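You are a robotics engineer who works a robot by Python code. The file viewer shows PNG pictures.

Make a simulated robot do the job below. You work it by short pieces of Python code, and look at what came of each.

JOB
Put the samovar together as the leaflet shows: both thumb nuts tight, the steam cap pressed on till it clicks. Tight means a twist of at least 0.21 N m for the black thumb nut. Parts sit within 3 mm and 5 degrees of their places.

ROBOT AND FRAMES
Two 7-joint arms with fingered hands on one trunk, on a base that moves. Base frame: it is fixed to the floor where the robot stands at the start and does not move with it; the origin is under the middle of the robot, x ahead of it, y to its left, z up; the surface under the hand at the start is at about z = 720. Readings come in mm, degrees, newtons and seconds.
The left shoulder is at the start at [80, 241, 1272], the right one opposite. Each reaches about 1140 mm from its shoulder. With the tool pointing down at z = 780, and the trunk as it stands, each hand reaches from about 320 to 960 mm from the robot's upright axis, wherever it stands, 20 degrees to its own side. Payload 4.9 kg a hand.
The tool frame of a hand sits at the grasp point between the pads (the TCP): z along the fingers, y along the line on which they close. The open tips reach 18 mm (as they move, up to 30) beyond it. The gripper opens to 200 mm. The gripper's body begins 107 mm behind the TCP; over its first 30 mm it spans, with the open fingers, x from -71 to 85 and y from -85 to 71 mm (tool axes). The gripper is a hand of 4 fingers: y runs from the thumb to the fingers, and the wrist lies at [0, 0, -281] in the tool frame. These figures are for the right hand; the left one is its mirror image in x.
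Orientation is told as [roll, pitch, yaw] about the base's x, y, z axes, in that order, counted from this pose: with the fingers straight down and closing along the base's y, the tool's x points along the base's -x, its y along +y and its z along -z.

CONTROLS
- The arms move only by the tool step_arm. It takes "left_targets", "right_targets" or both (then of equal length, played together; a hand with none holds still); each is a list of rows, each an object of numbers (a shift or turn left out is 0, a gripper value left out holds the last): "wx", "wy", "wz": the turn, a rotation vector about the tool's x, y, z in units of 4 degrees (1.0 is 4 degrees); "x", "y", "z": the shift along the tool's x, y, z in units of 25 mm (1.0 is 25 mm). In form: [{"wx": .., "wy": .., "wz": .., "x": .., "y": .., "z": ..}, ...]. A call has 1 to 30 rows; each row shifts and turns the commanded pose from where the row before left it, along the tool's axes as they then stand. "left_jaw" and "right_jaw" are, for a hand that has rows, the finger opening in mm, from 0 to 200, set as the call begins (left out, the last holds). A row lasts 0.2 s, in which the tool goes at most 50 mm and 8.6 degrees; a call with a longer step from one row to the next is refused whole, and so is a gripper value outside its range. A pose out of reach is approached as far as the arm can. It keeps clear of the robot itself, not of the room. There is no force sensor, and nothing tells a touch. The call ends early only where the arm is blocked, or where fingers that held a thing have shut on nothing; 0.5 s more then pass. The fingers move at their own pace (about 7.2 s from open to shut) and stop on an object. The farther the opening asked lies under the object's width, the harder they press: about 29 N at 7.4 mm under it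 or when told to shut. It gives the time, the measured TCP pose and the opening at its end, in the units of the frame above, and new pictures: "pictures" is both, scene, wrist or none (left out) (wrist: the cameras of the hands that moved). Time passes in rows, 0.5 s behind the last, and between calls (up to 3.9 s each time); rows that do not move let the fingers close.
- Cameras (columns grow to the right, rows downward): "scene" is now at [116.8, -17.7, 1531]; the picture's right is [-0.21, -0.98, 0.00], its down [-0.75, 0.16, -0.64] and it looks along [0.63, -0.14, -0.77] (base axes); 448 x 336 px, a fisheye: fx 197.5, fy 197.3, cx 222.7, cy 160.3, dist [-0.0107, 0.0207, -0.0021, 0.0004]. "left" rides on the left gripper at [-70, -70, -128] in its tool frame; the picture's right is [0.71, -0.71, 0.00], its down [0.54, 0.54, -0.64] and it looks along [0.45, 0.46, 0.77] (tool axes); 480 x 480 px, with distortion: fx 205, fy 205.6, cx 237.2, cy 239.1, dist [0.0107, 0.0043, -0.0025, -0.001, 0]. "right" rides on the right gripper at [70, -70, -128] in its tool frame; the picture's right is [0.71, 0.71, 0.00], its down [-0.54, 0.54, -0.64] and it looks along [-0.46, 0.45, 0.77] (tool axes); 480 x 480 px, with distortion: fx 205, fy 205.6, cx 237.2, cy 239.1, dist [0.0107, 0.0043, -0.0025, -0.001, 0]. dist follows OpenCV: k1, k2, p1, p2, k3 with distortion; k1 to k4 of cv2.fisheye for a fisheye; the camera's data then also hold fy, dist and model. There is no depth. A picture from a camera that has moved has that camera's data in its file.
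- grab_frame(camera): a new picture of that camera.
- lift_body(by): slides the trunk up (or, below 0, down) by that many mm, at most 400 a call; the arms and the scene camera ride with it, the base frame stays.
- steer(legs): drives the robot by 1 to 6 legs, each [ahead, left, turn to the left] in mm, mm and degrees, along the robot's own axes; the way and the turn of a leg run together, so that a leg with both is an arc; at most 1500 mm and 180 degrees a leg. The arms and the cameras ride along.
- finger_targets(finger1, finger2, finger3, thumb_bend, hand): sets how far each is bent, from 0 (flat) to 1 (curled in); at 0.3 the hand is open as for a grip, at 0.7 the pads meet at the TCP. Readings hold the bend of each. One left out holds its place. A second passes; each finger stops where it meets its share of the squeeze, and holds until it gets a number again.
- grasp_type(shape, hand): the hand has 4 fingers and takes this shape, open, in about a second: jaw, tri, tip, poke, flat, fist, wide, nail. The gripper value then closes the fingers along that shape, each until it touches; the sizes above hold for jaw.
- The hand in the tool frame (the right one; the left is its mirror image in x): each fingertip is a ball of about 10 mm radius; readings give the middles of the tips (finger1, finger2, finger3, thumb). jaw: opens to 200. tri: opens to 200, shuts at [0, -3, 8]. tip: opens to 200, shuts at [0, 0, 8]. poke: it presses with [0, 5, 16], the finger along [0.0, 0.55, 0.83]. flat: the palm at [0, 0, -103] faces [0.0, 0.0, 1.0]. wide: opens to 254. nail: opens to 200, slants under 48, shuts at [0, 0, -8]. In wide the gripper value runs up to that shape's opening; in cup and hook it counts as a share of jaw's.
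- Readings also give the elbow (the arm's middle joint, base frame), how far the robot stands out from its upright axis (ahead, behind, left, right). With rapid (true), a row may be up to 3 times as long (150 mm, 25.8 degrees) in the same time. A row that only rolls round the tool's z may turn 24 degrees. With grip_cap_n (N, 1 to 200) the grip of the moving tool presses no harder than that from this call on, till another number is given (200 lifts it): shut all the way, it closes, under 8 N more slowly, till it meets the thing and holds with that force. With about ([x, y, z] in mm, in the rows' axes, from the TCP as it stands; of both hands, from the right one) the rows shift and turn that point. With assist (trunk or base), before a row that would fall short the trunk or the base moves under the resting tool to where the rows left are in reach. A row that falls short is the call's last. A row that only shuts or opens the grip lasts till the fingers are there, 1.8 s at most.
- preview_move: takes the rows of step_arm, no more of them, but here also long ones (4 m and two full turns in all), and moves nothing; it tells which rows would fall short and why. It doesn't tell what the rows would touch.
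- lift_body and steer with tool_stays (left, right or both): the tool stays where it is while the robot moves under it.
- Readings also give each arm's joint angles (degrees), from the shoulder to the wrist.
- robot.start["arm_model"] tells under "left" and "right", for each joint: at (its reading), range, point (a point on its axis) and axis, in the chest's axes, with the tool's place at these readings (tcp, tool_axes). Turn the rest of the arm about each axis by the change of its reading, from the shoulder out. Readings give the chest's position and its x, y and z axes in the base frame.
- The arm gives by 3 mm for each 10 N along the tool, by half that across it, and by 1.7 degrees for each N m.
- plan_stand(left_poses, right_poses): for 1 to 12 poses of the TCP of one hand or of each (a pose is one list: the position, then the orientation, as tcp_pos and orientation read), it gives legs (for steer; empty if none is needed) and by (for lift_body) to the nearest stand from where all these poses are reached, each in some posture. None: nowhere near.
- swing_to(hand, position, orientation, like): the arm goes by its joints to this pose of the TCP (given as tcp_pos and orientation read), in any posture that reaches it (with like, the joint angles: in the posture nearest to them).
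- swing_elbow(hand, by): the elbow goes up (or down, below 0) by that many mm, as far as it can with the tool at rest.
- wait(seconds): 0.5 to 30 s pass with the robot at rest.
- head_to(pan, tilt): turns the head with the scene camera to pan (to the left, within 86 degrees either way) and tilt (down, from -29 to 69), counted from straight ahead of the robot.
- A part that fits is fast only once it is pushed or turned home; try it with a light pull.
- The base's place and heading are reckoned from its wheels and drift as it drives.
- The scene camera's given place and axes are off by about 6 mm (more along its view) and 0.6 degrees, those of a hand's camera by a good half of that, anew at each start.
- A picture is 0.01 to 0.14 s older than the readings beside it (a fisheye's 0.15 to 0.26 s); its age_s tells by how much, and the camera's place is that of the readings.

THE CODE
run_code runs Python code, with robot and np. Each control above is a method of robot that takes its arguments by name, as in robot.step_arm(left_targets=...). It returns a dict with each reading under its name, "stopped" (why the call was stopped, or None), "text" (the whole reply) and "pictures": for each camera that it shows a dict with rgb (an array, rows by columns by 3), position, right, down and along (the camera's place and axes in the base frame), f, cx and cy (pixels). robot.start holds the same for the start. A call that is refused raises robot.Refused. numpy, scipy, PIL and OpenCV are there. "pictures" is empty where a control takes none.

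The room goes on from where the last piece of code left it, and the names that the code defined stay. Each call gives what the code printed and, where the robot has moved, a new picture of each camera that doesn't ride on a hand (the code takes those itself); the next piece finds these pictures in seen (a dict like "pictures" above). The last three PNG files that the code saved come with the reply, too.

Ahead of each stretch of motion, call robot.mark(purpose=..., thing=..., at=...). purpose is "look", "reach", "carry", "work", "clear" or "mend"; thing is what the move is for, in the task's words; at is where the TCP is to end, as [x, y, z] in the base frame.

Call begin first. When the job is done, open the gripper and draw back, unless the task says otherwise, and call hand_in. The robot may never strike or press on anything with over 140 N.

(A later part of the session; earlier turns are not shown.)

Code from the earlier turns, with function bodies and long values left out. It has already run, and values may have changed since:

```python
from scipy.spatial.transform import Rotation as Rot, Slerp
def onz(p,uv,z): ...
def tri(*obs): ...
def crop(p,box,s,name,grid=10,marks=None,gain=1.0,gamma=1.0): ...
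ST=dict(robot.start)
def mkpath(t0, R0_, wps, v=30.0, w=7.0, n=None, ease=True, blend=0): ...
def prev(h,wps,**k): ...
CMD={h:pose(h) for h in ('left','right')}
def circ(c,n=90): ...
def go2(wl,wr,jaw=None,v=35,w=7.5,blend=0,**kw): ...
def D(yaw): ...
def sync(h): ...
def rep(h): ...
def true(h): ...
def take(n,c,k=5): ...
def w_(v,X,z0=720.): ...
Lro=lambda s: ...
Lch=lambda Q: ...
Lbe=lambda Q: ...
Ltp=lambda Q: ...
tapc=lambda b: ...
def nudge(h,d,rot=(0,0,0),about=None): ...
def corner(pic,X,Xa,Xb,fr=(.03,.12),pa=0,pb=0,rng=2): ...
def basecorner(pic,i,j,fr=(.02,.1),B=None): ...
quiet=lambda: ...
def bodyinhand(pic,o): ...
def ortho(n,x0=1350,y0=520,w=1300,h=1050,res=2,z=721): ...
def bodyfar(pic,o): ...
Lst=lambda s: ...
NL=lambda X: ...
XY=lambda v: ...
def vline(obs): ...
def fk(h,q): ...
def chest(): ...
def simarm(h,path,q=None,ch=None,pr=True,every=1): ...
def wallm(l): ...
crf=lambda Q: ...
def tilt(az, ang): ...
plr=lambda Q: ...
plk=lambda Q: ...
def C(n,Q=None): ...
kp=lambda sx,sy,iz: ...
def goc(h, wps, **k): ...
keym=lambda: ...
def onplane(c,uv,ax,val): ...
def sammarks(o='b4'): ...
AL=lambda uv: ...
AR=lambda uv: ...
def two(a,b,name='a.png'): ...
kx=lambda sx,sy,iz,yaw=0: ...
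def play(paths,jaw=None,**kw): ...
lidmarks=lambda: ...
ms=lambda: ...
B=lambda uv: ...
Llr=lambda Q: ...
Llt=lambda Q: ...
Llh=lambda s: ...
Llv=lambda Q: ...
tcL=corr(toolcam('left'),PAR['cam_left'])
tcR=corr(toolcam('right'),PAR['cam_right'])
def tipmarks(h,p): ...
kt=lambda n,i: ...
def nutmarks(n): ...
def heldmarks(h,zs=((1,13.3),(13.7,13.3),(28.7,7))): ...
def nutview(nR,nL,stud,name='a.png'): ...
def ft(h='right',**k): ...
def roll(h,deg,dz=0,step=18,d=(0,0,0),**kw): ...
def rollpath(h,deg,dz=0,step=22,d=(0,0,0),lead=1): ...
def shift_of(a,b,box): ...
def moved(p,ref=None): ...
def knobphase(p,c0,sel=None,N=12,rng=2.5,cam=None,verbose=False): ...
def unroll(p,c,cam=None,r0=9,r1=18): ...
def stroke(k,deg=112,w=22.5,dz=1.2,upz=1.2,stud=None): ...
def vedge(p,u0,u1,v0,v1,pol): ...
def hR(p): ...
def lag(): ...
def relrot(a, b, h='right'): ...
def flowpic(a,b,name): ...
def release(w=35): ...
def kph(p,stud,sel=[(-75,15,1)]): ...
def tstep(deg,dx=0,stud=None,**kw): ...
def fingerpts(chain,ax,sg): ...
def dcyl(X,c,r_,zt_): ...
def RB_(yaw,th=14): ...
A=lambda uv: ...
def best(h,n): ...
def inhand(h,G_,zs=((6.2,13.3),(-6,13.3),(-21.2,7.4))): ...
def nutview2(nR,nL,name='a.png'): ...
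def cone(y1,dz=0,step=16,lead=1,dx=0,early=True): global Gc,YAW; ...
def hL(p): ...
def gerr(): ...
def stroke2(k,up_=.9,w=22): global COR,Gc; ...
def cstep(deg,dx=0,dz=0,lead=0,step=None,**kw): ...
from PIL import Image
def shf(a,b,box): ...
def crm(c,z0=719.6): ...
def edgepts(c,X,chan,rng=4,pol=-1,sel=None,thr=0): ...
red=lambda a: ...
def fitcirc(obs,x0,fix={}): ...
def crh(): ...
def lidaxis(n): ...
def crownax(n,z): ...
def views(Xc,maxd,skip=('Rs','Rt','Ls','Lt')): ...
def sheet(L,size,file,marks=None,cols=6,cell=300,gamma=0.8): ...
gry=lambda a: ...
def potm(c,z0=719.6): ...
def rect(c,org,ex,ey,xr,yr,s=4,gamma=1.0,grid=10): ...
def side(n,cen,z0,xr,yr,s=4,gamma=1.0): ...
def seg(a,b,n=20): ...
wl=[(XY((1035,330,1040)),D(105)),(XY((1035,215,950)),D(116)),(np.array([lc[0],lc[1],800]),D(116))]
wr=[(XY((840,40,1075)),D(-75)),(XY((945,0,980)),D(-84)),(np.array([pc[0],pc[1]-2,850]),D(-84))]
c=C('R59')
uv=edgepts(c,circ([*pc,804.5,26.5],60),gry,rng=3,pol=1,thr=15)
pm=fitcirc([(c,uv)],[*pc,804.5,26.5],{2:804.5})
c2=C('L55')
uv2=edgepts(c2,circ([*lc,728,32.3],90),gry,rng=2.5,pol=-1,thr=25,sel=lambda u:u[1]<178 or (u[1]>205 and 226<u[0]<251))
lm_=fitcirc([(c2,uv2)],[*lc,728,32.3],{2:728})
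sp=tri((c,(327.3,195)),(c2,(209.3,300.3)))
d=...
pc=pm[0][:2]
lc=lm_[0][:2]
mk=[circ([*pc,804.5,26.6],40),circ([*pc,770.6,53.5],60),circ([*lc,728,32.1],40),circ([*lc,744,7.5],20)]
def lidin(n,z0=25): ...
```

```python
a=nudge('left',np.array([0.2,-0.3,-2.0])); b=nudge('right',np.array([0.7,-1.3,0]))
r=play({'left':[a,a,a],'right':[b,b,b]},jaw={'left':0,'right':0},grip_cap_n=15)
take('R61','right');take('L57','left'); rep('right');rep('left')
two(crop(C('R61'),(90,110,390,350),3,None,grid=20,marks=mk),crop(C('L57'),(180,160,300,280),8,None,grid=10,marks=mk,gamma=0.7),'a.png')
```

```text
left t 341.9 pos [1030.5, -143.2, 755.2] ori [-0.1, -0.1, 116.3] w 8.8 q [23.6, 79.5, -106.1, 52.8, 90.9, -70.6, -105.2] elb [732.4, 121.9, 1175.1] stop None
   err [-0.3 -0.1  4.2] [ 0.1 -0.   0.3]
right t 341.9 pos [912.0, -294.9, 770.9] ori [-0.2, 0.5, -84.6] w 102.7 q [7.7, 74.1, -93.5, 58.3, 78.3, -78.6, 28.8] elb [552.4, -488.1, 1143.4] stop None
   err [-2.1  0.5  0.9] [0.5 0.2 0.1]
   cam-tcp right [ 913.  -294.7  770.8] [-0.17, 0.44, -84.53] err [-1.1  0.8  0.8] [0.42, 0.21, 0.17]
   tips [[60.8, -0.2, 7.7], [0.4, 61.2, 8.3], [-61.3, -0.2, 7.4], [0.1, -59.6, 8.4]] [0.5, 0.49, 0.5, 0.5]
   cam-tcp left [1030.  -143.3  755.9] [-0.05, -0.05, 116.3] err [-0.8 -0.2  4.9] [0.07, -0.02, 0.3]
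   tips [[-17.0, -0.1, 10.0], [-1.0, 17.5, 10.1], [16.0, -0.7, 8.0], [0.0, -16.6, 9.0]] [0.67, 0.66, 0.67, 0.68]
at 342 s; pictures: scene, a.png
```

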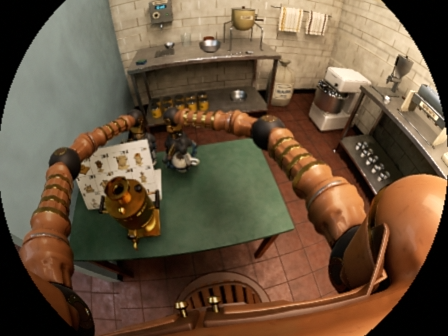

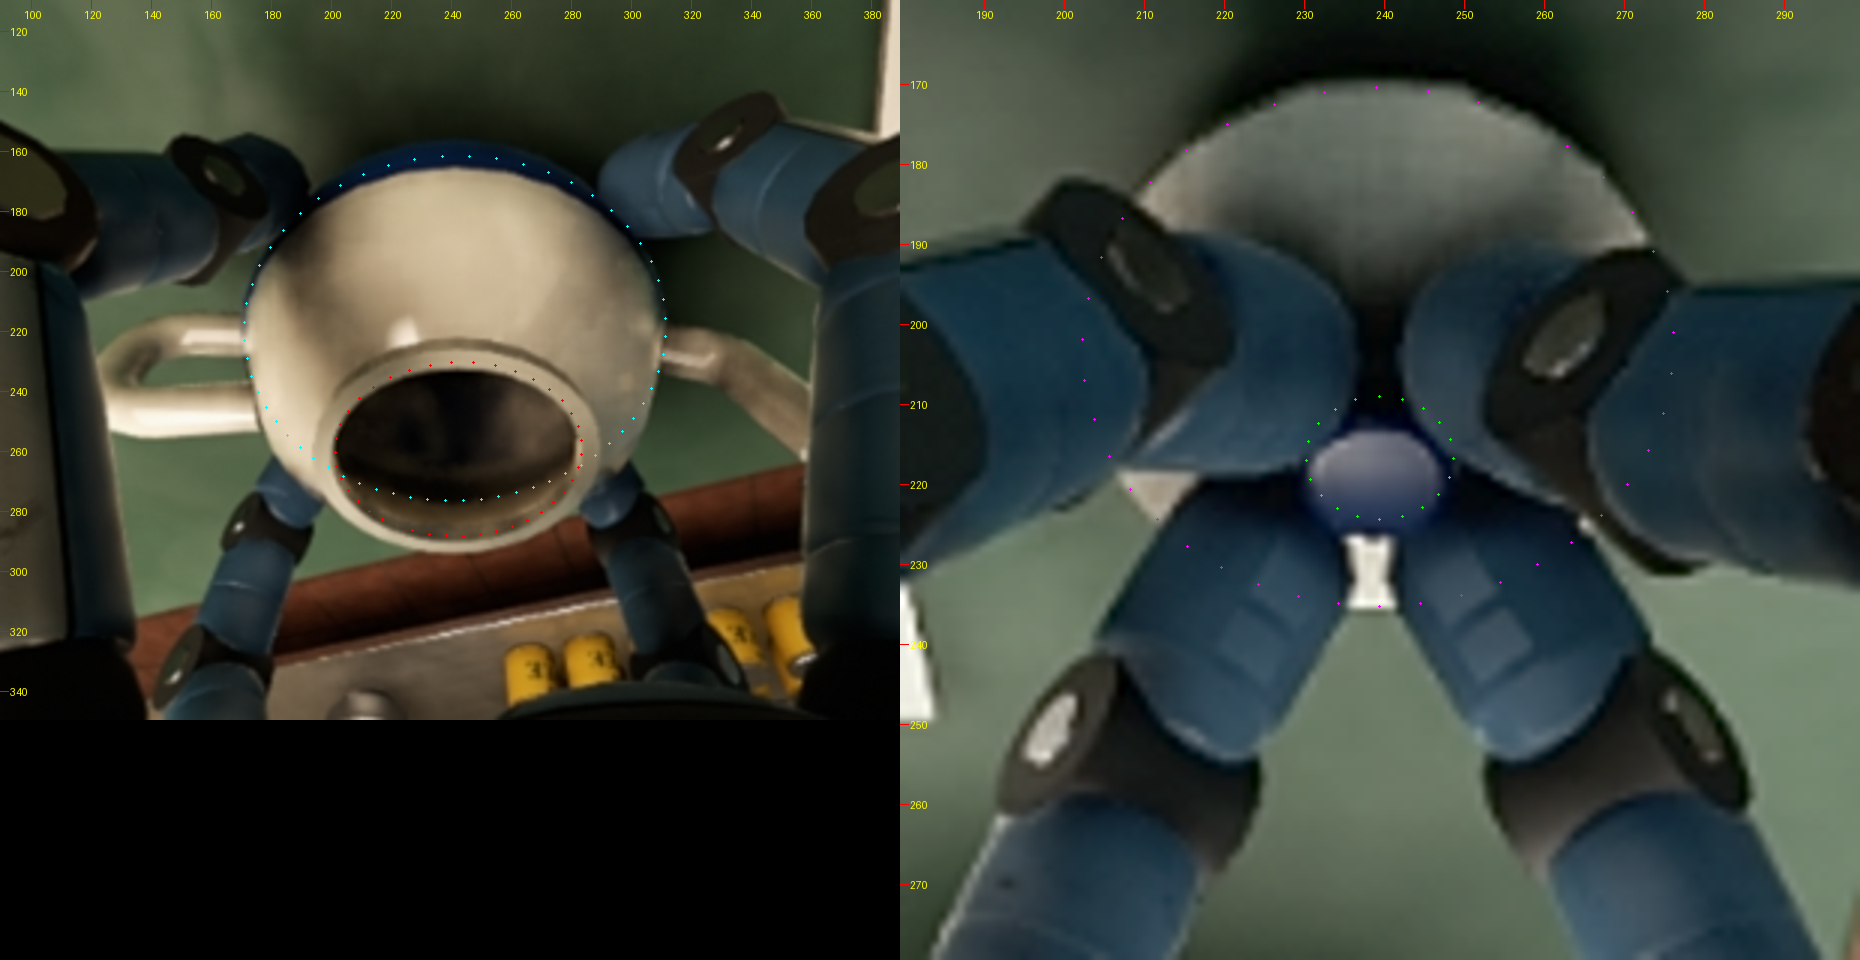

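```python
robot.mark(purpose="carry",thing="teapot and teapot lid",at=[700.5,3.5,1066])
r=go2([nudge('left',np.array([0.5,0,22.0]))],[nudge('right',np.array([0,0,20.0]))],v=7)
take('R62','right');take('L58','left'); rep('right');rep('left')
two(crop(C('R62'),(90,110,390,350),3,None,grid=20),crop(C('L58'),(180,160,300,280),8,None,grid=10,marks=mk,gamma=0.7),'a.png')
print(shf('R61','R62',(190,215,295,298)),shf('L57','L58',(228,208,250,228)))
```

```text
left t 343.6 pos [1031.3, -142.6, 773.0] ori [-0.1, -0.2, 116.3] w 9.7 q [24.5, 80.7, -105.4, 54.9, 90.7, -72.0, -104.1] elb [739.0, 127.3, 1186.9] stop None
   err [-0.   0.5  0. ] [ 0.2 -0.   0.3]
right t 343.6 pos [912.9, -294.8, 790.7] ori [-0.2, 0.5, -84.6] w 97.1 q [8.6, 75.2, -92.6, 60.4, 78.5, -80.3, 29.6] elb [551.9, -494.0, 1153.0] stop None
   err [-1.2  0.6  0.7] [0.5 0.2 0.1]
   cam-tcp right [ 913.4 -295.1  791. ] [-0.25, 0.44, -84.53] err [-0.6  0.4  1. ] [0.42, 0.29, 0.17]
   tips [[56.7, 0.1, 8.5], [-0.1, 58.7, 8.0], [-58.7, -0.4, 8.0], [0.2, -56.4, 8.3]] [0.51, 0.5, 0.51, 0.51]
   cam-tcp left [1031.3 -142.7  773.1] [-0.15, -0.19, 116.26] err [-0.   0.4  0.1] [0.24, -0.05, 0.26]
   tips [[-14.8, -0.4, 8.0], [-0.8, 12.9, 9.0], [12.5, 0.5, 7.2], [0.2, -16.3, 7.3]] [0.68, 0.69, 0.69, 0.67]
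([-0.6, 0.35], 0.967) ([1.11, -0.43], 0.886)
at 344 s; pictures: scene, a.png
```

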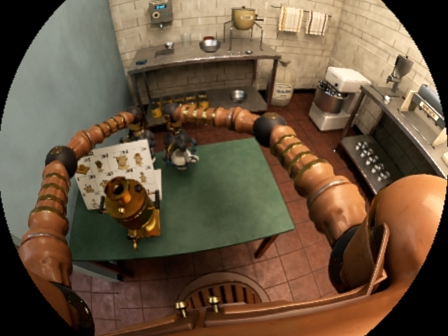

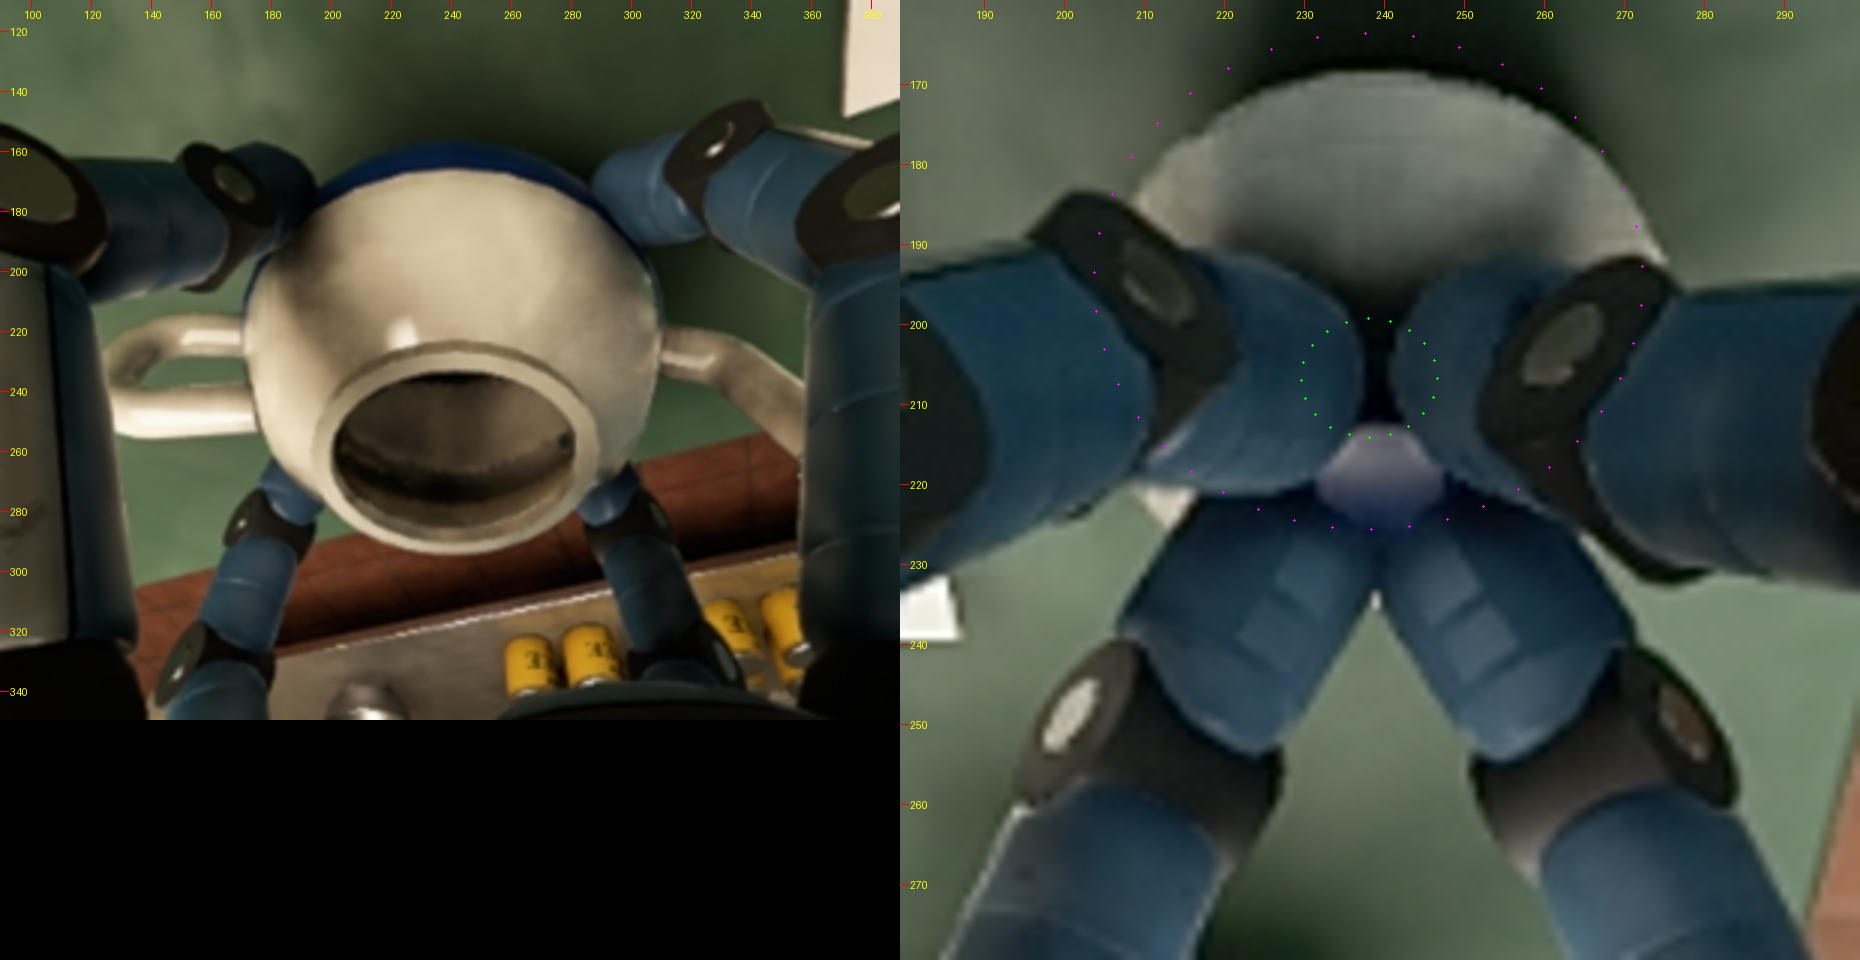

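```python
take('L59','left');take('R63','right')
print(shf('L58','L59',(228,208,250,228)),shf('L58','L59',(205,162,275,190)),shf('R62','R63',(190,215,295,298)))
def lidfit(n,z=27.8):
    tc=dict(tcL); tc['rgb']=C(n)['rgb']
    uv=edgepts(tc,circ([0,0,z,32.1],140),gry,rng=4,pol=-1,thr=12,sel=lambda u:u[1]<183)
    return fitcirc([(tc,uv)],[0,0,z,32.1],{3:32.1}),fitcirc([(tc,uv)],[0,0,z,32.1],{2:z,3:32.1})[0],len(uv)
for n in ('L56','L57','L58','L59'): print(n,lidfit(n))
def potfit(n):
    tc=dict(tcR); tc['rgb']=C(n)['rgb']
    uv=edgepts(tc,circ([0,0,-34,26.6],60),gry,rng=4,pol=1,thr=12)
    a=fitcirc([(tc,uv)],[0,0,-34,26.6],{3:26.6})
    bl=lambda a:a[...,0]
    uv=edgepts(tc,circ([0,0,-1.5,53],120),bl,rng=4,pol=-1,thr=15,sel=lambda u:u[1]<205)
    b=fitcirc([(tc,uv)],[0,0,-1.5,53],{2:a[0][2]+33})
    return a,b
for n in ('R60','R61','R62','R63'): print(n,potfit(n))
two(crop(C('L57'),(195,160,285,250),10,None,grid=10,gamma=0.6),crop(C('L59'),(195,160,285,250),10,None,grid=10,gamma=0.6),'a.png')
```

```text
([0.02, 0.0], 1.0) ([-0.01, 0.0], 1.0) ([0.0, 0.0], 1.0)
L56 ((array([-5.6, -4.8,  7.1, 32.1]), 0.2009410506196918), array([ 0.7,  0.6, 27.8, 32.1]), 30)
L57 ((array([ 1.3,  0.3, 34.3, 32.1]), 0.20312270323438142), array([-0.4, -1.4, 27.8, 32.1]), 34)
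L58 ((array([-0.1, -1.2, 31.7, 32.1]), 0.09526575180801444), array([-1.2, -2.2, 27.8, 32.1]), 34)
L59 ((array([-0.1, -1.2, 31.8, 32.1]), 0.09630839254100465), array([-1.2, -2.2, 27.8, 32.1]), 34)
R60 ((array([ -0.9,   0.1, -35.6,  26.6]), 0.09641818333555463), (array([-1.4,  0.4, -2.6, 52.5]), 0.06228421202376566))
R61 ((array([  0.4,   0.1, -35.5,  26.6]), 0.09093643136266394), (array([ 0. ,  0.4, -2.5, 52.5]), 0.07297550828983645))
R62 ((array([ -0.2,   0.1, -35.5,  26.6]), 0.20084133323730136), (array([-0.7,  0.7, -2.5, 52.9]), 0.06907680611843148))
R63 ((array([ -0.2,   0.1, -35.5,  26.6]), 0.198559454706146), (array([-0.7,  0.7, -2.5, 52.9]), 0.07563692925462817))
at 344 s; pictures: a.png
```

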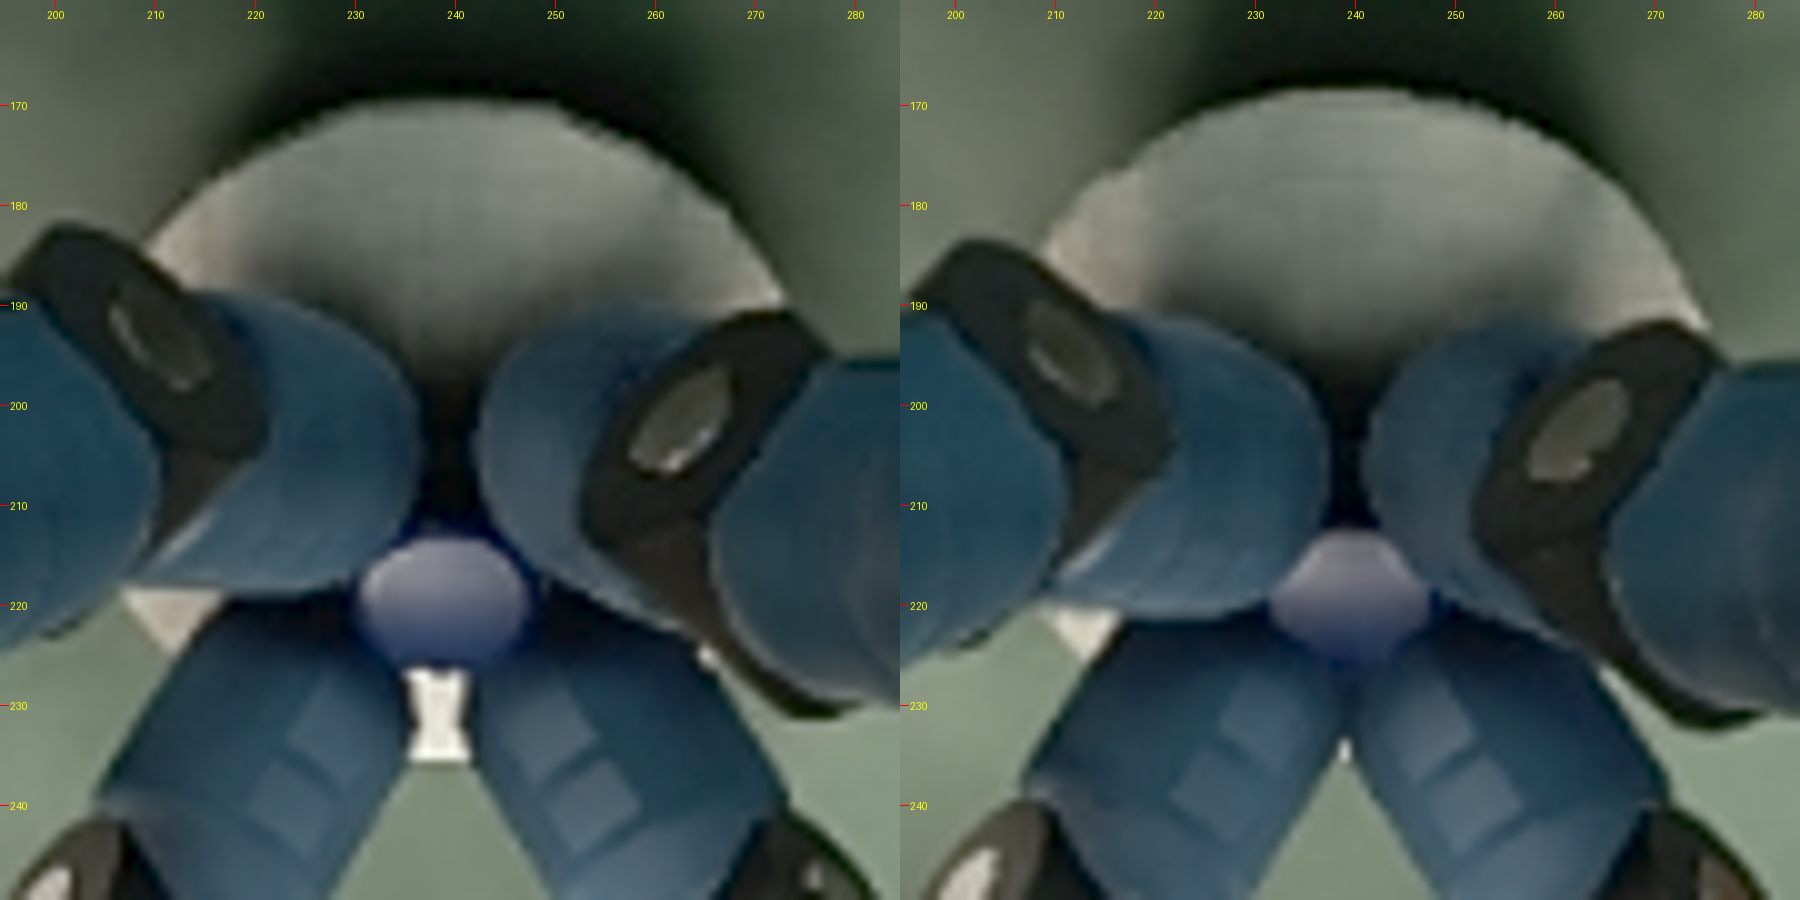

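```python
sync('left');sync('right')
tl=CMD['left'][0];tr=CMD['right'][0]
wl=[(XY((1030,200,900)),D(116)),(XY((1028,215,1075)),D(114)),(XY((900,330,1160)),D(100)),(XY((790,405,1180)),D(82))]
wr=[(XY((955,5,870)),D(-84)),(XY((820,0,1060)),D(-72)),(XY((700,110,1112)),D(-65)),(np.array([700.5,3.5,1108]),D(-64.0))]
prev('right',wr+[(np.array([700.5,3.5,1063]),D(-64.0))],blend=50,v=40)
prev('left',wl+[(np.array([700.5,3.5,1180]),D(82)),(np.array([700.5,3.5,1128]),D(82))],blend=50,v=48)
pth=mkpath(*CMD['left'],wl+[(np.array([700.5,3.5,1180]),D(82)),(np.array([700.5,3.5,1128]),D(82))],blend=50,v=48)
o=simarm('left',pth,every=3)
```

```text
19 right hand would fall short: row 18, 19 (row 18: the arm would meet the other arm; short by 5.0 mm and 0.0 degrees; the last pose is in reach with the trunk moved by 50.0 mm; with assist the robot looks for a place from which the rows are in reach)
right fingertips at the last pose, as now bent (base frame): [[676.0, 56.0, 1052.0], [754.0, 31.0, 1052.0], [726.0, -48.0, 1053.0], [649.0, -20.0, 1052.0]]
21 every row is in reach
left fingertips at the last pose, as now bent (base frame): [[701.0, 18.0, 1120.0], [686.0, 6.0, 1119.0], [697.0, -10.0, 1120.0], [715.0, 1.0, 1120.0]]
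[1023.6  196.   789.5] q [  24.   82. -105.   54.   91.  -73. -105.] elbow nl [ 661.  358. 1190.] err 0.0
[1027.7  203.   918. ] q [  27.   90. -101.   60.   96.  -81. -104.] elbow nl [ 659.  383. 1261.] err 0.0
[ 981.1  249.2 1018. ] q [  37.   98.  -97.   74.   99.  -86. -102.] elbow nl [ 619.  451. 1323.] err 0.0
[ 901.1  269.3 1066.5] q [  48.  102.  -93.   91.  102.  -87. -105.] elbow nl [ 564.  511. 1359.] err 0.0
[ 844.9  291.1 1138. ] q [  56.  106.  -86.   99.  107.  -92. -118.] elbow nl [ 516.  543. 1394.] err 0.0
[ 751.9  318.8 1172. ] q [  68.  108.  -78.  112.  111.  -94. -123.] elbow nl [ 438.  588. 1412.] err 0.0
[ 670.3  238.9 1166. ] q [  68.  110.  -75.  126.  115.  -90. -109.] elbow nl [ 436.  581. 1431.] err 0.0
[ 662.4  227.9 1128. ] q [  66.  109.  -78.  130.  111.  -87. -105.] elbow nl [ 446.  582. 1417.] err 0.0
at 344 s; pictures: scene
```

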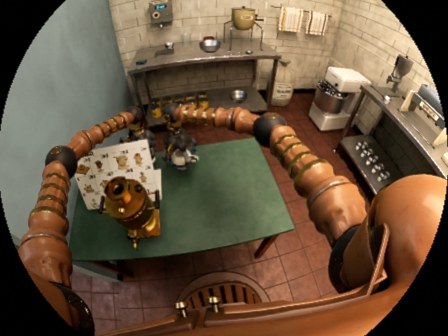

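```python
wl=[(XY((1030,200,900)),D(116)),(XY((1030,215,1100)),D(114)),(XY((910,370,1170)),D(100)),(XY((795,415,1180)),D(82))]
wr=[(XY((955,0,870)),D(-84)),(XY((820,-10,1070)),D(-72)),(XY((700,90,1118)),D(-65)),(np.array([700.5,3.5,1108]),D(-64.0))]
N=26
pl_=mkpath(*CMD['left'],wl,n=N,blend=35); pr_=mkpath(*CMD['right'],wr,n=N,blend=35)
for (a,_),(b,_) in zip(pl_,pr_):
    A,B=NL(a),NL(b)
    cl=np.hypot(max(abs(A[0]-924)-33,0),max(A[2]-38-985,0))
    cr=np.hypot(max(np.hypot(B[0]-662,B[1]-228)-46-90,0),max(B[2]-52-1027,0))
    print(np.round(A),np.round(B),'lid-leaflet',round(cl),'pot-crown',round(cr),'hands',round(np.hypot(*(A-B)[:2])))
```

```text
[1023.  196.  783.] [959.  12. 800.] lid-leaflet 66 pot-crown 232 hands 195
[1024.  197.  803.] [958.   9. 819.] lid-leaflet 67 pot-crown 233 hands 199
[1026.  197.  830.] [954.   5. 844.] lid-leaflet 69 pot-crown 232 hands 206
[1027.  199.  857.] [944.   3. 867.] lid-leaflet 70 pot-crown 225 hands 213
[1028.  200.  885.] [932.   1. 889.] lid-leaflet 71 pot-crown 217 hands 221
[1028.  202.  912.] [919.  -0. 911.] lid-leaflet 71 pot-crown 208 hands 230
[1028.  204.  939.] [905.  -2. 933.] lid-leaflet 71 pot-crown 198 hands 240
[1025.  210.  962.] [891.  -0. 952.] lid-leaflet 68 pot-crown 187 hands 249
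[1019.  220.  982.] [875.   5. 969.] lid-leaflet 62 pot-crown 172 hands 258
[1010.  232.  999.] [858.  13. 983.] lid-leaflet 53 pot-crown 155 hands 266
[1000.  245. 1015.] [843.  23. 995.] lid-leaflet 43 pot-crown 137 hands 272
[ 987.  258. 1028.] [ 829.   36. 1005.] lid-leaflet 30 pot-crown 118 hands 272
[ 972.  270. 1039.] [ 816.   51. 1012.] lid-leaflet 22 pot-crown 99 hands 269
[ 968.  276. 1062.] [ 804.   54. 1031.] lid-leaflet 40 pot-crown 89 hands 276
[ 963.  283. 1083.] [ 790.   58. 1048.] lid-leaflet 60 pot-crown 77 hands 284
[ 957.  291. 1103.] [ 774.   63. 1064.] lid-leaflet 80 pot-crown 63 hands 292
[ 949.  301. 1121.] [ 759.   71. 1078.] lid-leaflet 98 pot-crown 49 hands 299
[ 939.  313. 1137.] [ 744.   80. 1091.] lid-leaflet 114 pot-crown 35 hands 304
[ 925.  329. 1149.] [ 728.   94. 1100.] lid-leaflet 126 pot-crown 25 hands 307
[ 908.  347. 1157.] [ 711.  111. 1106.] lid-leaflet 134 pot-crown 27 hands 307
[ 890.  365. 1165.] [ 697.  130. 1111.] lid-leaflet 142 pot-crown 32 hands 305
[ 871.  382. 1171.] [ 684.  151. 1113.] lid-leaflet 150 pot-crown 34 hands 297
[ 848.  394. 1175.] [ 677.  175. 1112.] lid-leaflet 158 pot-crown 33 hands 278
[ 823.  404. 1178.] [ 670.  200. 1110.] lid-leaflet 169 pot-crown 31 hands 255
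[ 804.  412. 1179.] [ 665.  219. 1109.] lid-leaflet 179 pot-crown 30 hands 237
[ 795.  415. 1180.] [ 662.  228. 1108.] lid-leaflet 184 pot-crown 29 hands 229
at 344 s; pictures: none, as the robot has not moved
```

```python
from scipy.interpolate import BSpline
def spl(h,pts,yaws,n):
    t0,R0=CMD[h]; P=np.array([t0]+list(pts)); m=len(P); k=min(2,m-1)
    Rs=[R0]+[D(y) for y in yaws]
    W=np.array([Rot.from_matrix(R@R0.T).as_rotvec() for R in Rs])
    kn=np.r_[[0]*k,np.linspace(0,1,m-k+1),[1]*k]
    sp_=BSpline(kn,np.c_[P,W],k); u=np.linspace(0,1,1500); Q=sp_(u)
    s=np.r_[0,np.cumsum(np.linalg.norm(np.diff(Q[:,:3],axis=0),axis=1))]
    w=np.ones(n); e=min(3,n//3)
    for i in range(e): w[i]=w[-1-i]=(i+1)/(e+1)
    f=np.cumsum(w)/w.sum(); out=sp_(np.interp(f*s[-1],s,u))
    return [(q[:3],Rot.from_rotvec(q[3:]).as_matrix()@R0) for q in out]
N=25
pl_=spl('left',[XY((1030,197,900)),XY((1030,205,1110)),XY((920,370,1180)),XY((795,415,1180))],[116,114,100,82],N)
pr_=spl('right',[XY((957,5,860)),XY((830,-10,1080)),XY((690,80,1125)),np.array([700.5,3.5,1108])],[-84.5,-72,-64,-64],N)
cl=[];cr=[];ch=[]
for (a,_),(b,_) in zip(pl_,pr_):
    A,B=NL(a),NL(b)
    cl.append(np.hypot(max(abs(A[0]-924)-33,0),max(A[2]-38-985,0)));ch.append(np.hypot(max(abs(A[0]-924)-66,0),max(A[2]+28-985,0)))
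    cr.append(np.hypot(max(np.hypot(B[0]-662,B[1]-228)-46-90,0),max(B[2]-52-1027,0)))
print(min(cl),min(ch),min(cr))
assert min(cl)>35 and min(ch)>28 and min(cr)>24
r=play({'left':pl_,'right':pr_})
take('R64','right');take('L60','left');take('S18','scene'); rep('right');rep('left')
print(potfit('R64'),lidfit('L60'),shf('L58','L60',(228,208,250,228)))
def poth():
    tt,RR=true('right'); f=lambda X:(X@RR.T)+tt
    return [f(circ([-0.2,0.1,-35.5,26.6],40)),f(circ([-0.5,0.5,50.5,38],50))]
mk=[circ([700.5,3.4,1026.8,46],60),circ([700.3,3.4,959.4,82.7],120)]+poth()
two(crop(C('R64'),(100,50,380,330),3,None,grid=20,marks=mk),crop(C('L60'),(0,0,480,480),2,None,grid=20,marks=mk),'a.png')
crop(C('S18'),(50,90,190,250),6,'b.png',grid=10,marks=mk)
print(ST['stands out'],NL(np.array(ST['left_elbow'])))
```

```text
66.02028629711617 33.02028629711617 29.0
left t 349.2 pos [884.9, 139.1, 1180.0] ori [0.1, 0.0, 82.2] w 9.6 q [70.1, 107.0, -80.1, 100.5, 108.4, -96.2, -136.9] elb [587.4, 427.4, 1408.4] stop None
   err [-1.2  0.9  0. ] [0.  0.1 0.2]
right t 349.2 pos [699.3, 3.5, 1107.1] ori [0.1, -0.3, -64.4] w 97.1 q [-5.8, 96.2, -81.2, 92.7, 96.1, -98.5, 55.7] elb [588.0, -393.2, 1324.0] stop None
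   err [-1.2  0.  -0.9] [-0.2 -0.2 -0.4]
   cam-tcp right [ 700.     4.1 1107.1] [0.12, -0.28, -64.36] err [-0.5  0.6 -0.9] [-0.19, -0.23, -0.36]
   tips [[56.7, 0.1, 8.5], [-0.1, 58.7, 8.0], [-58.7, -0.4, 8.0], [0.2, -56.4, 8.3]] [0.51, 0.5, 0.51, 0.51]
   cam-tcp left [ 884.   138.6 1180.4] [0.1, -0.03, 82.2] err [-2.1  0.4  0.4] [0.04, 0.1, 0.2]
   tips [[-14.8, -0.4, 8.0], [-1.9, 12.6, 7.7], [13.2, -1.1, 9.3], [0.2, -16.3, 7.3]] [0.68, 0.69, 0.68, 0.67]
((array([ -0. ,   0.1, -35.7,  26.6]), 0.08873977170639513), (array([-0.6,  0.6, -2.7, 52.8]), 0.06742606764493075)) ((array([-0.6, -1.6, 31. , 32.1]), 0.07301282585883584), array([-1.5, -2.4, 27.8, 32.1]), 32) ([1.02, 1.75], 0.912)
[713.0, 300.0, 717.0, 323.0] [ 419.4  593.2 1408.4]
at 349 s; pictures: scene, a.png, b.png
```

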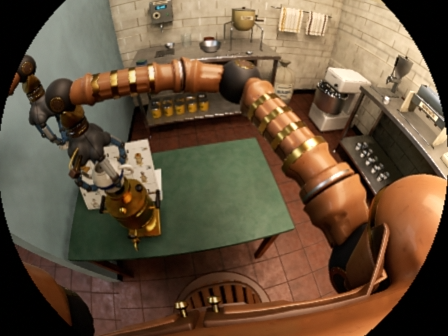

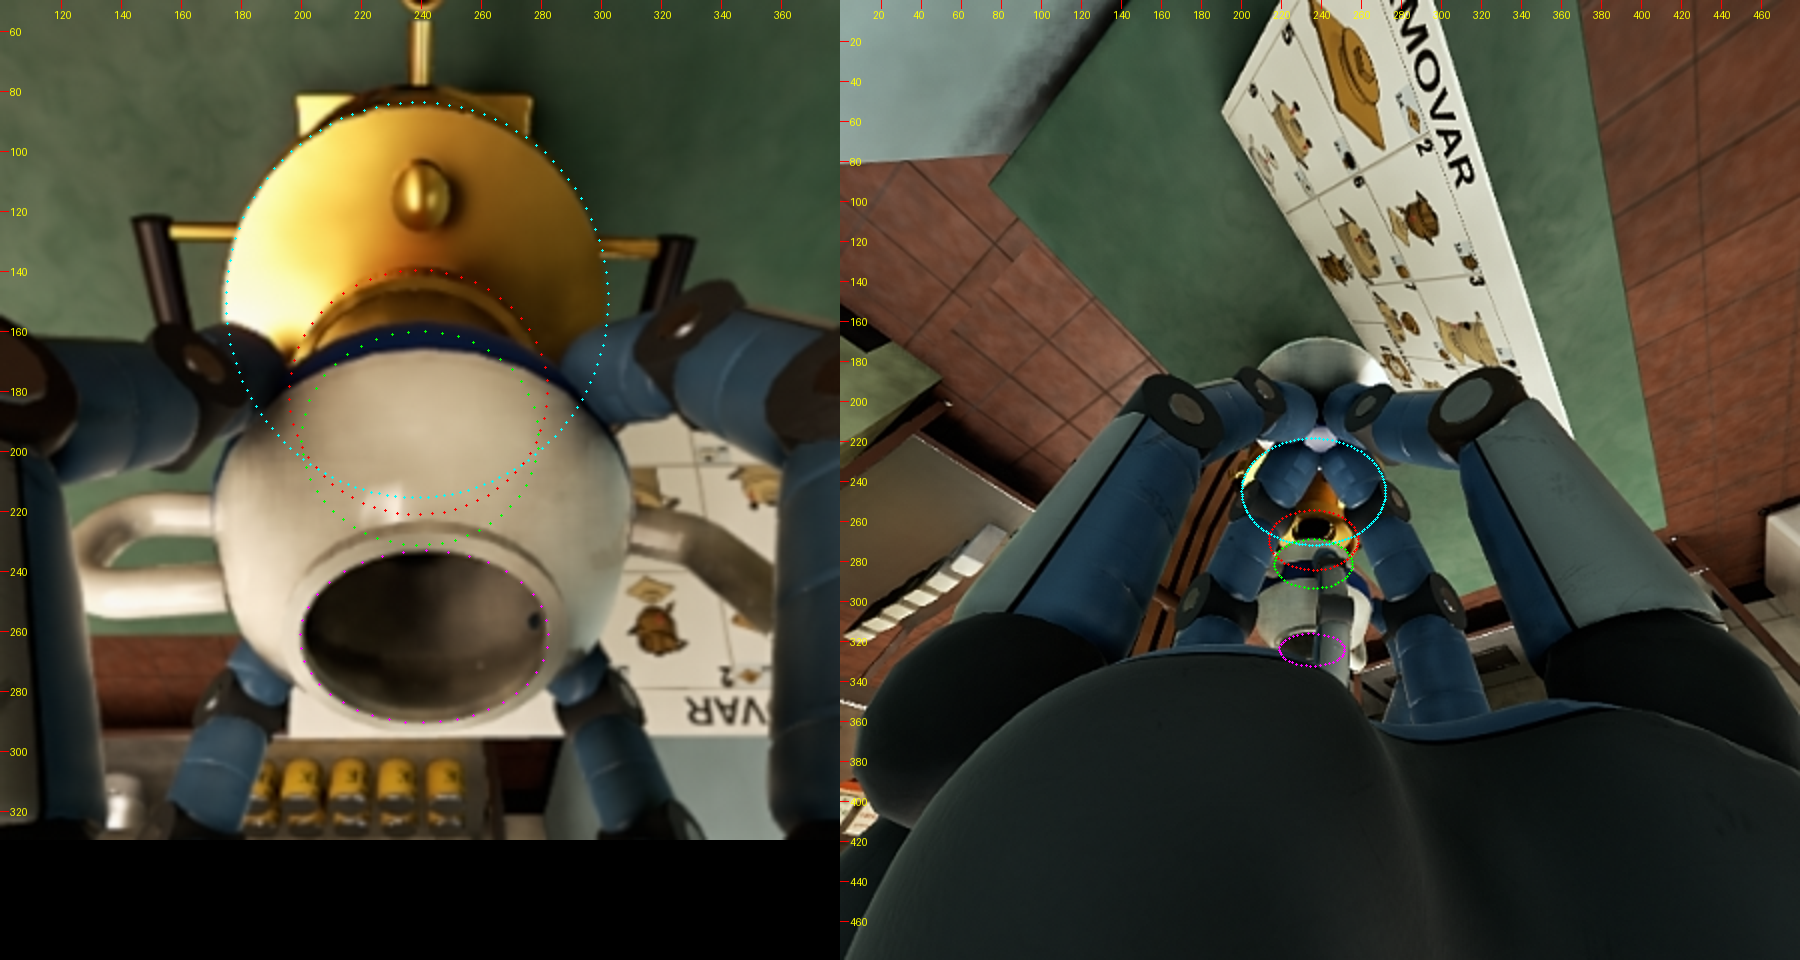

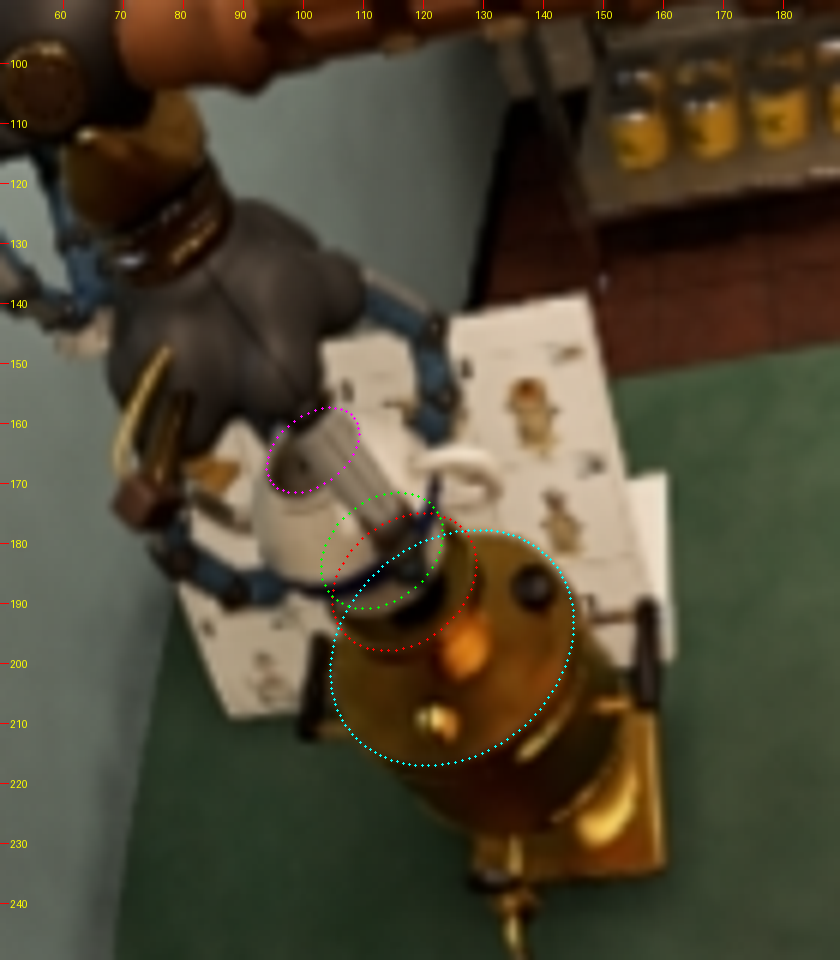

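```python
def lidaxis(n):
    c=C(n); x0=[700.8,3.4,959.4,82.7]
    uv=edgepts(c,circ(x0,200),red,rng=3,thr=15,sel=lambda u:(u[1]<152))
    return fitcirc([(c,uv)],x0,{2:959.4}),fitcirc([(c,uv)],x0,{3:82.8}),len(uv)
for n in ('R53','R54','R56','R57','R64'): print(n,lidaxis(n))
c=C('R64')
im1=rect(c,[700.5,3.5,915],[np.cos(np.radians(-109.1)),np.sin(np.radians(-109.1)),0],[np.cos(np.radians(-19.1)),np.sin(np.radians(-19.1)),0],(-140,140),(-80,20),5)
tt,RR=true('right')
im2=rect(c,[*tt[:2],tt[2]+16.5],[np.cos(np.radians(-109.1)),np.sin(np.radians(-109.1)),0],[np.cos(np.radians(-19.1)),np.sin(np.radians(-19.1)),0],(-140,140),(-40,40),5)
W=Image.new('RGB',(1400,900));W.paste(im1,(0,0));W.paste(im2,(0,500));W.save('a.png')
print('handle shift',shf('R60','R64',(135,212,176,260)),'spout shift',shf('R60','R64',(305,215,350,255)),'mouth',shf('R60','R64',(190,215,295,298)))
two(crop(C('R60'),(110,200,380,280),6,None),crop(C('L60'),(205,235,275,335),5,None),'b.png')
crop(C('R64'),(110,200,380,280),6,'c.png')
```

```text
R53 ((array([700.5,   3.1, 959.4,  83.1]), 0.10042445972605663), (array([700.1,   3.2, 960.3,  82.8]), 0.09959262922171774), 80)
R54 ((array([700.6,   3.1, 959.4,  83.1]), 0.13289930021849727), (array([700.3,   3.2, 960.1,  82.8]), 0.13554566004660273), 75)
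R56 ((array([700.2,   3.5, 959.4,  82.9]), 0.14751603850017858), (array([700.1,   3.5, 959.6,  82.8]), 0.14580677531247943), 66)
R57 ((array([700.7,   3. , 959.4,  82.9]), 0.13983421769508197), (array([700.6,   3. , 959.6,  82.8]), 0.13962505419108595), 81)
R64 ((array([701.8,   1.9, 959.4,  83.5]), 0.14230857388413654), (array([701. ,   2.2, 961.6,  82.8]), 0.14382360367119418), 77)
handle shift ([0.09, -1.19], 0.975) spout shift correlated or non-overlapped in function 'findTransformECC'
 mouth ([1.05, 0.29], 0.836)
at 349 s; pictures: a.png, b.png, c.png
```

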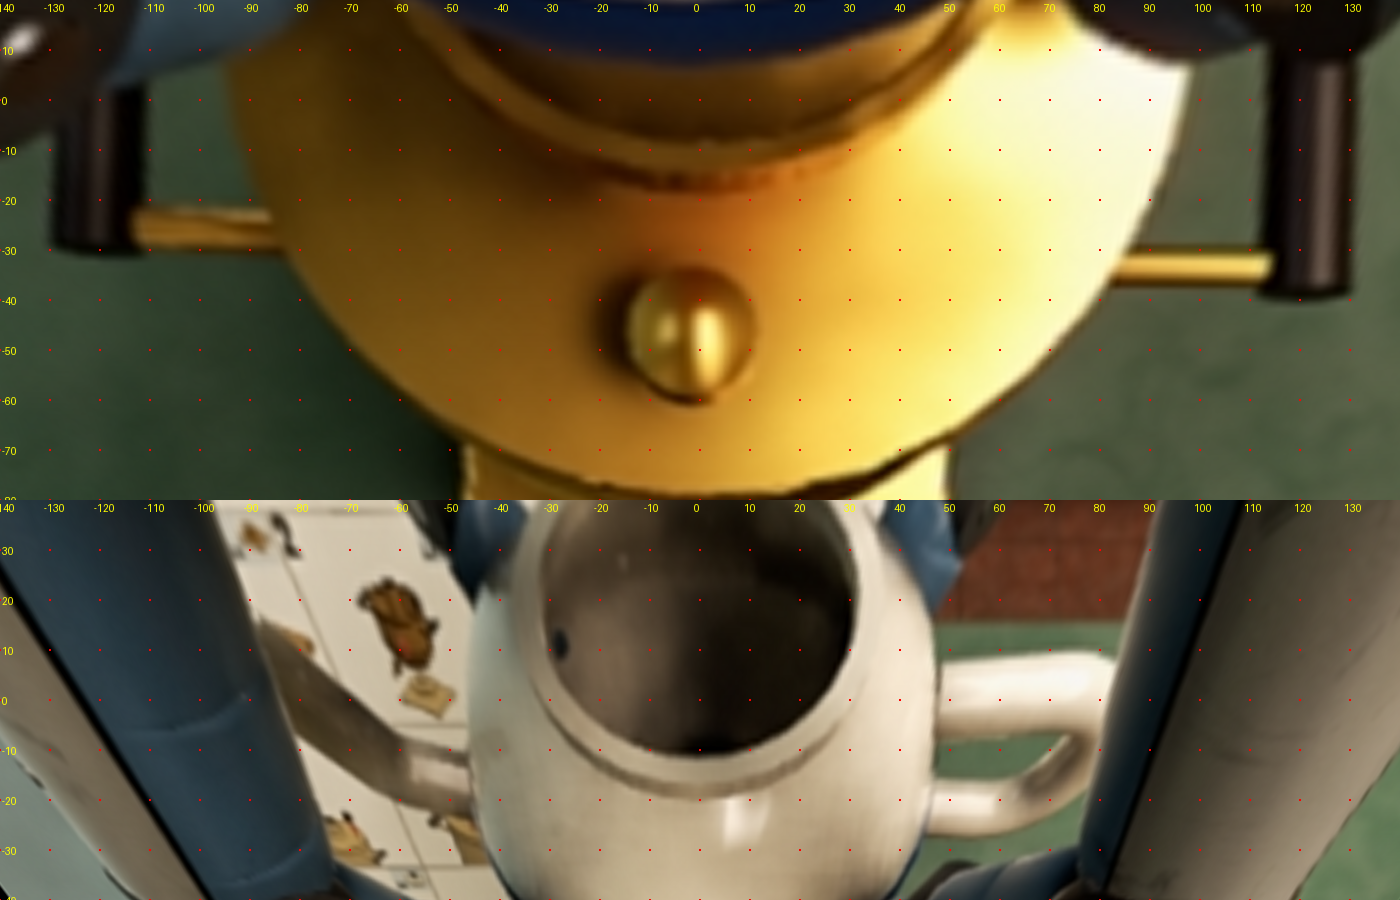

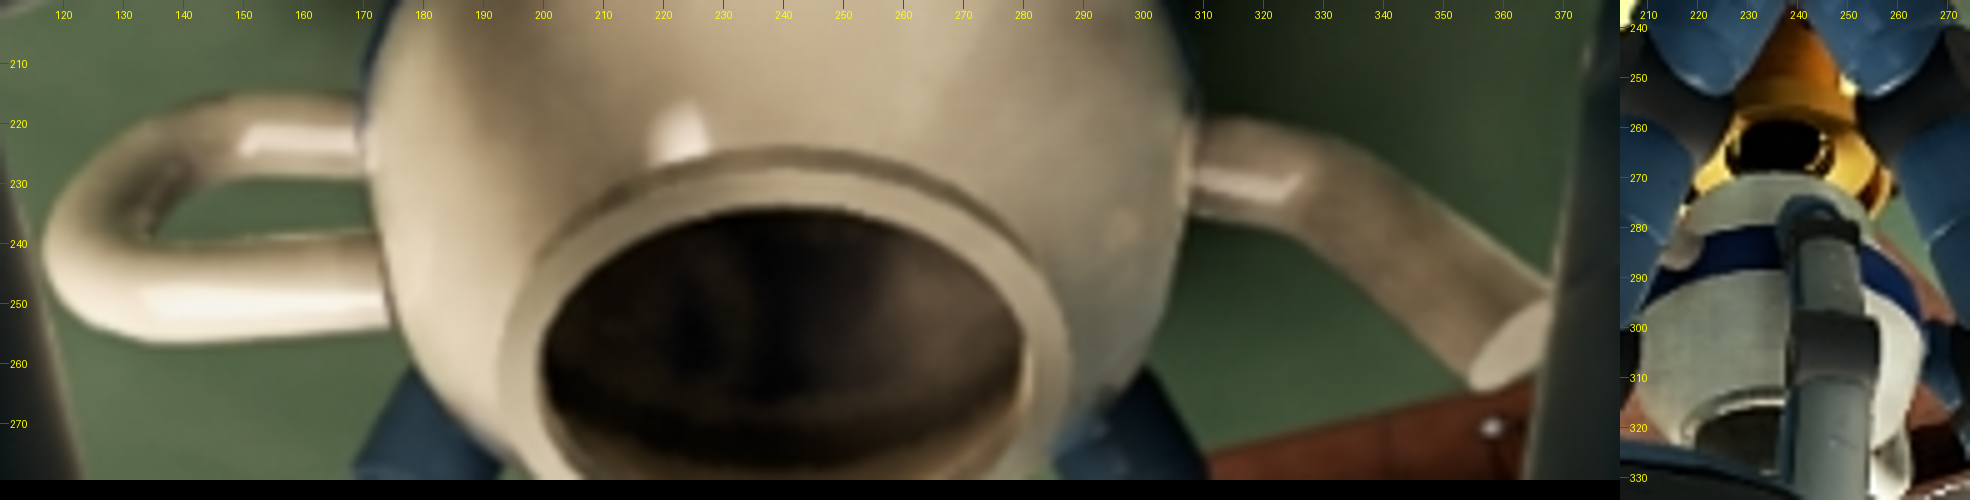

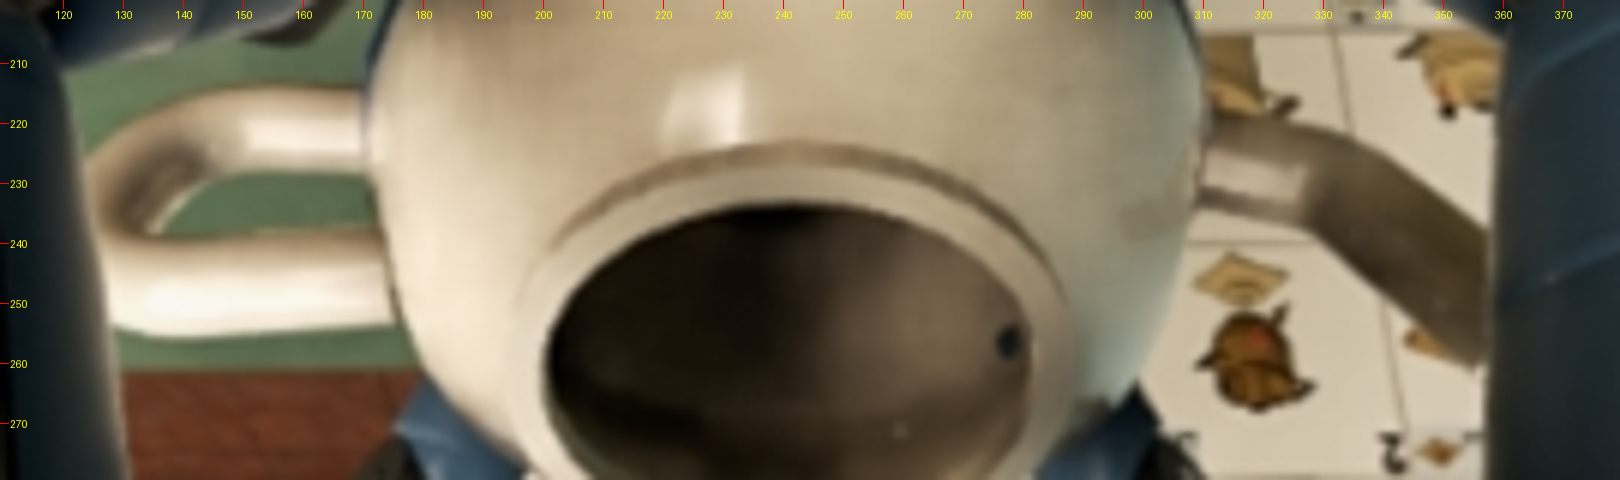

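```python
exr=np.array([np.cos(np.radians(-109.1)),np.sin(np.radians(-109.1)),0]); eyf=np.array([np.cos(np.radians(-19.1)),np.sin(np.radians(-19.1)),0])
c=C('R57')
ims=[rect(c,[700.6,3.0,z],exr,eyf,(-70,70),(-190,-30),4,0.8) for z in (730,850)]
c=C('R42')
ims.append(rect(c,[700.6,3.5,850],exr,eyf,(-70,70),(-190,-30),4,0.8))
W=Image.new('RGB',(1680,640+600))
for i,im in enumerate(ims): W.paste(im,(560*i,0))
W.paste(rect(C('R58'),[700.6,3.0,915],exr,eyf,(-140,140),(-60,60),5,0.8),(0,640))
W.save('a.png')
```

```text
at 349 s; pictures: a.png
```

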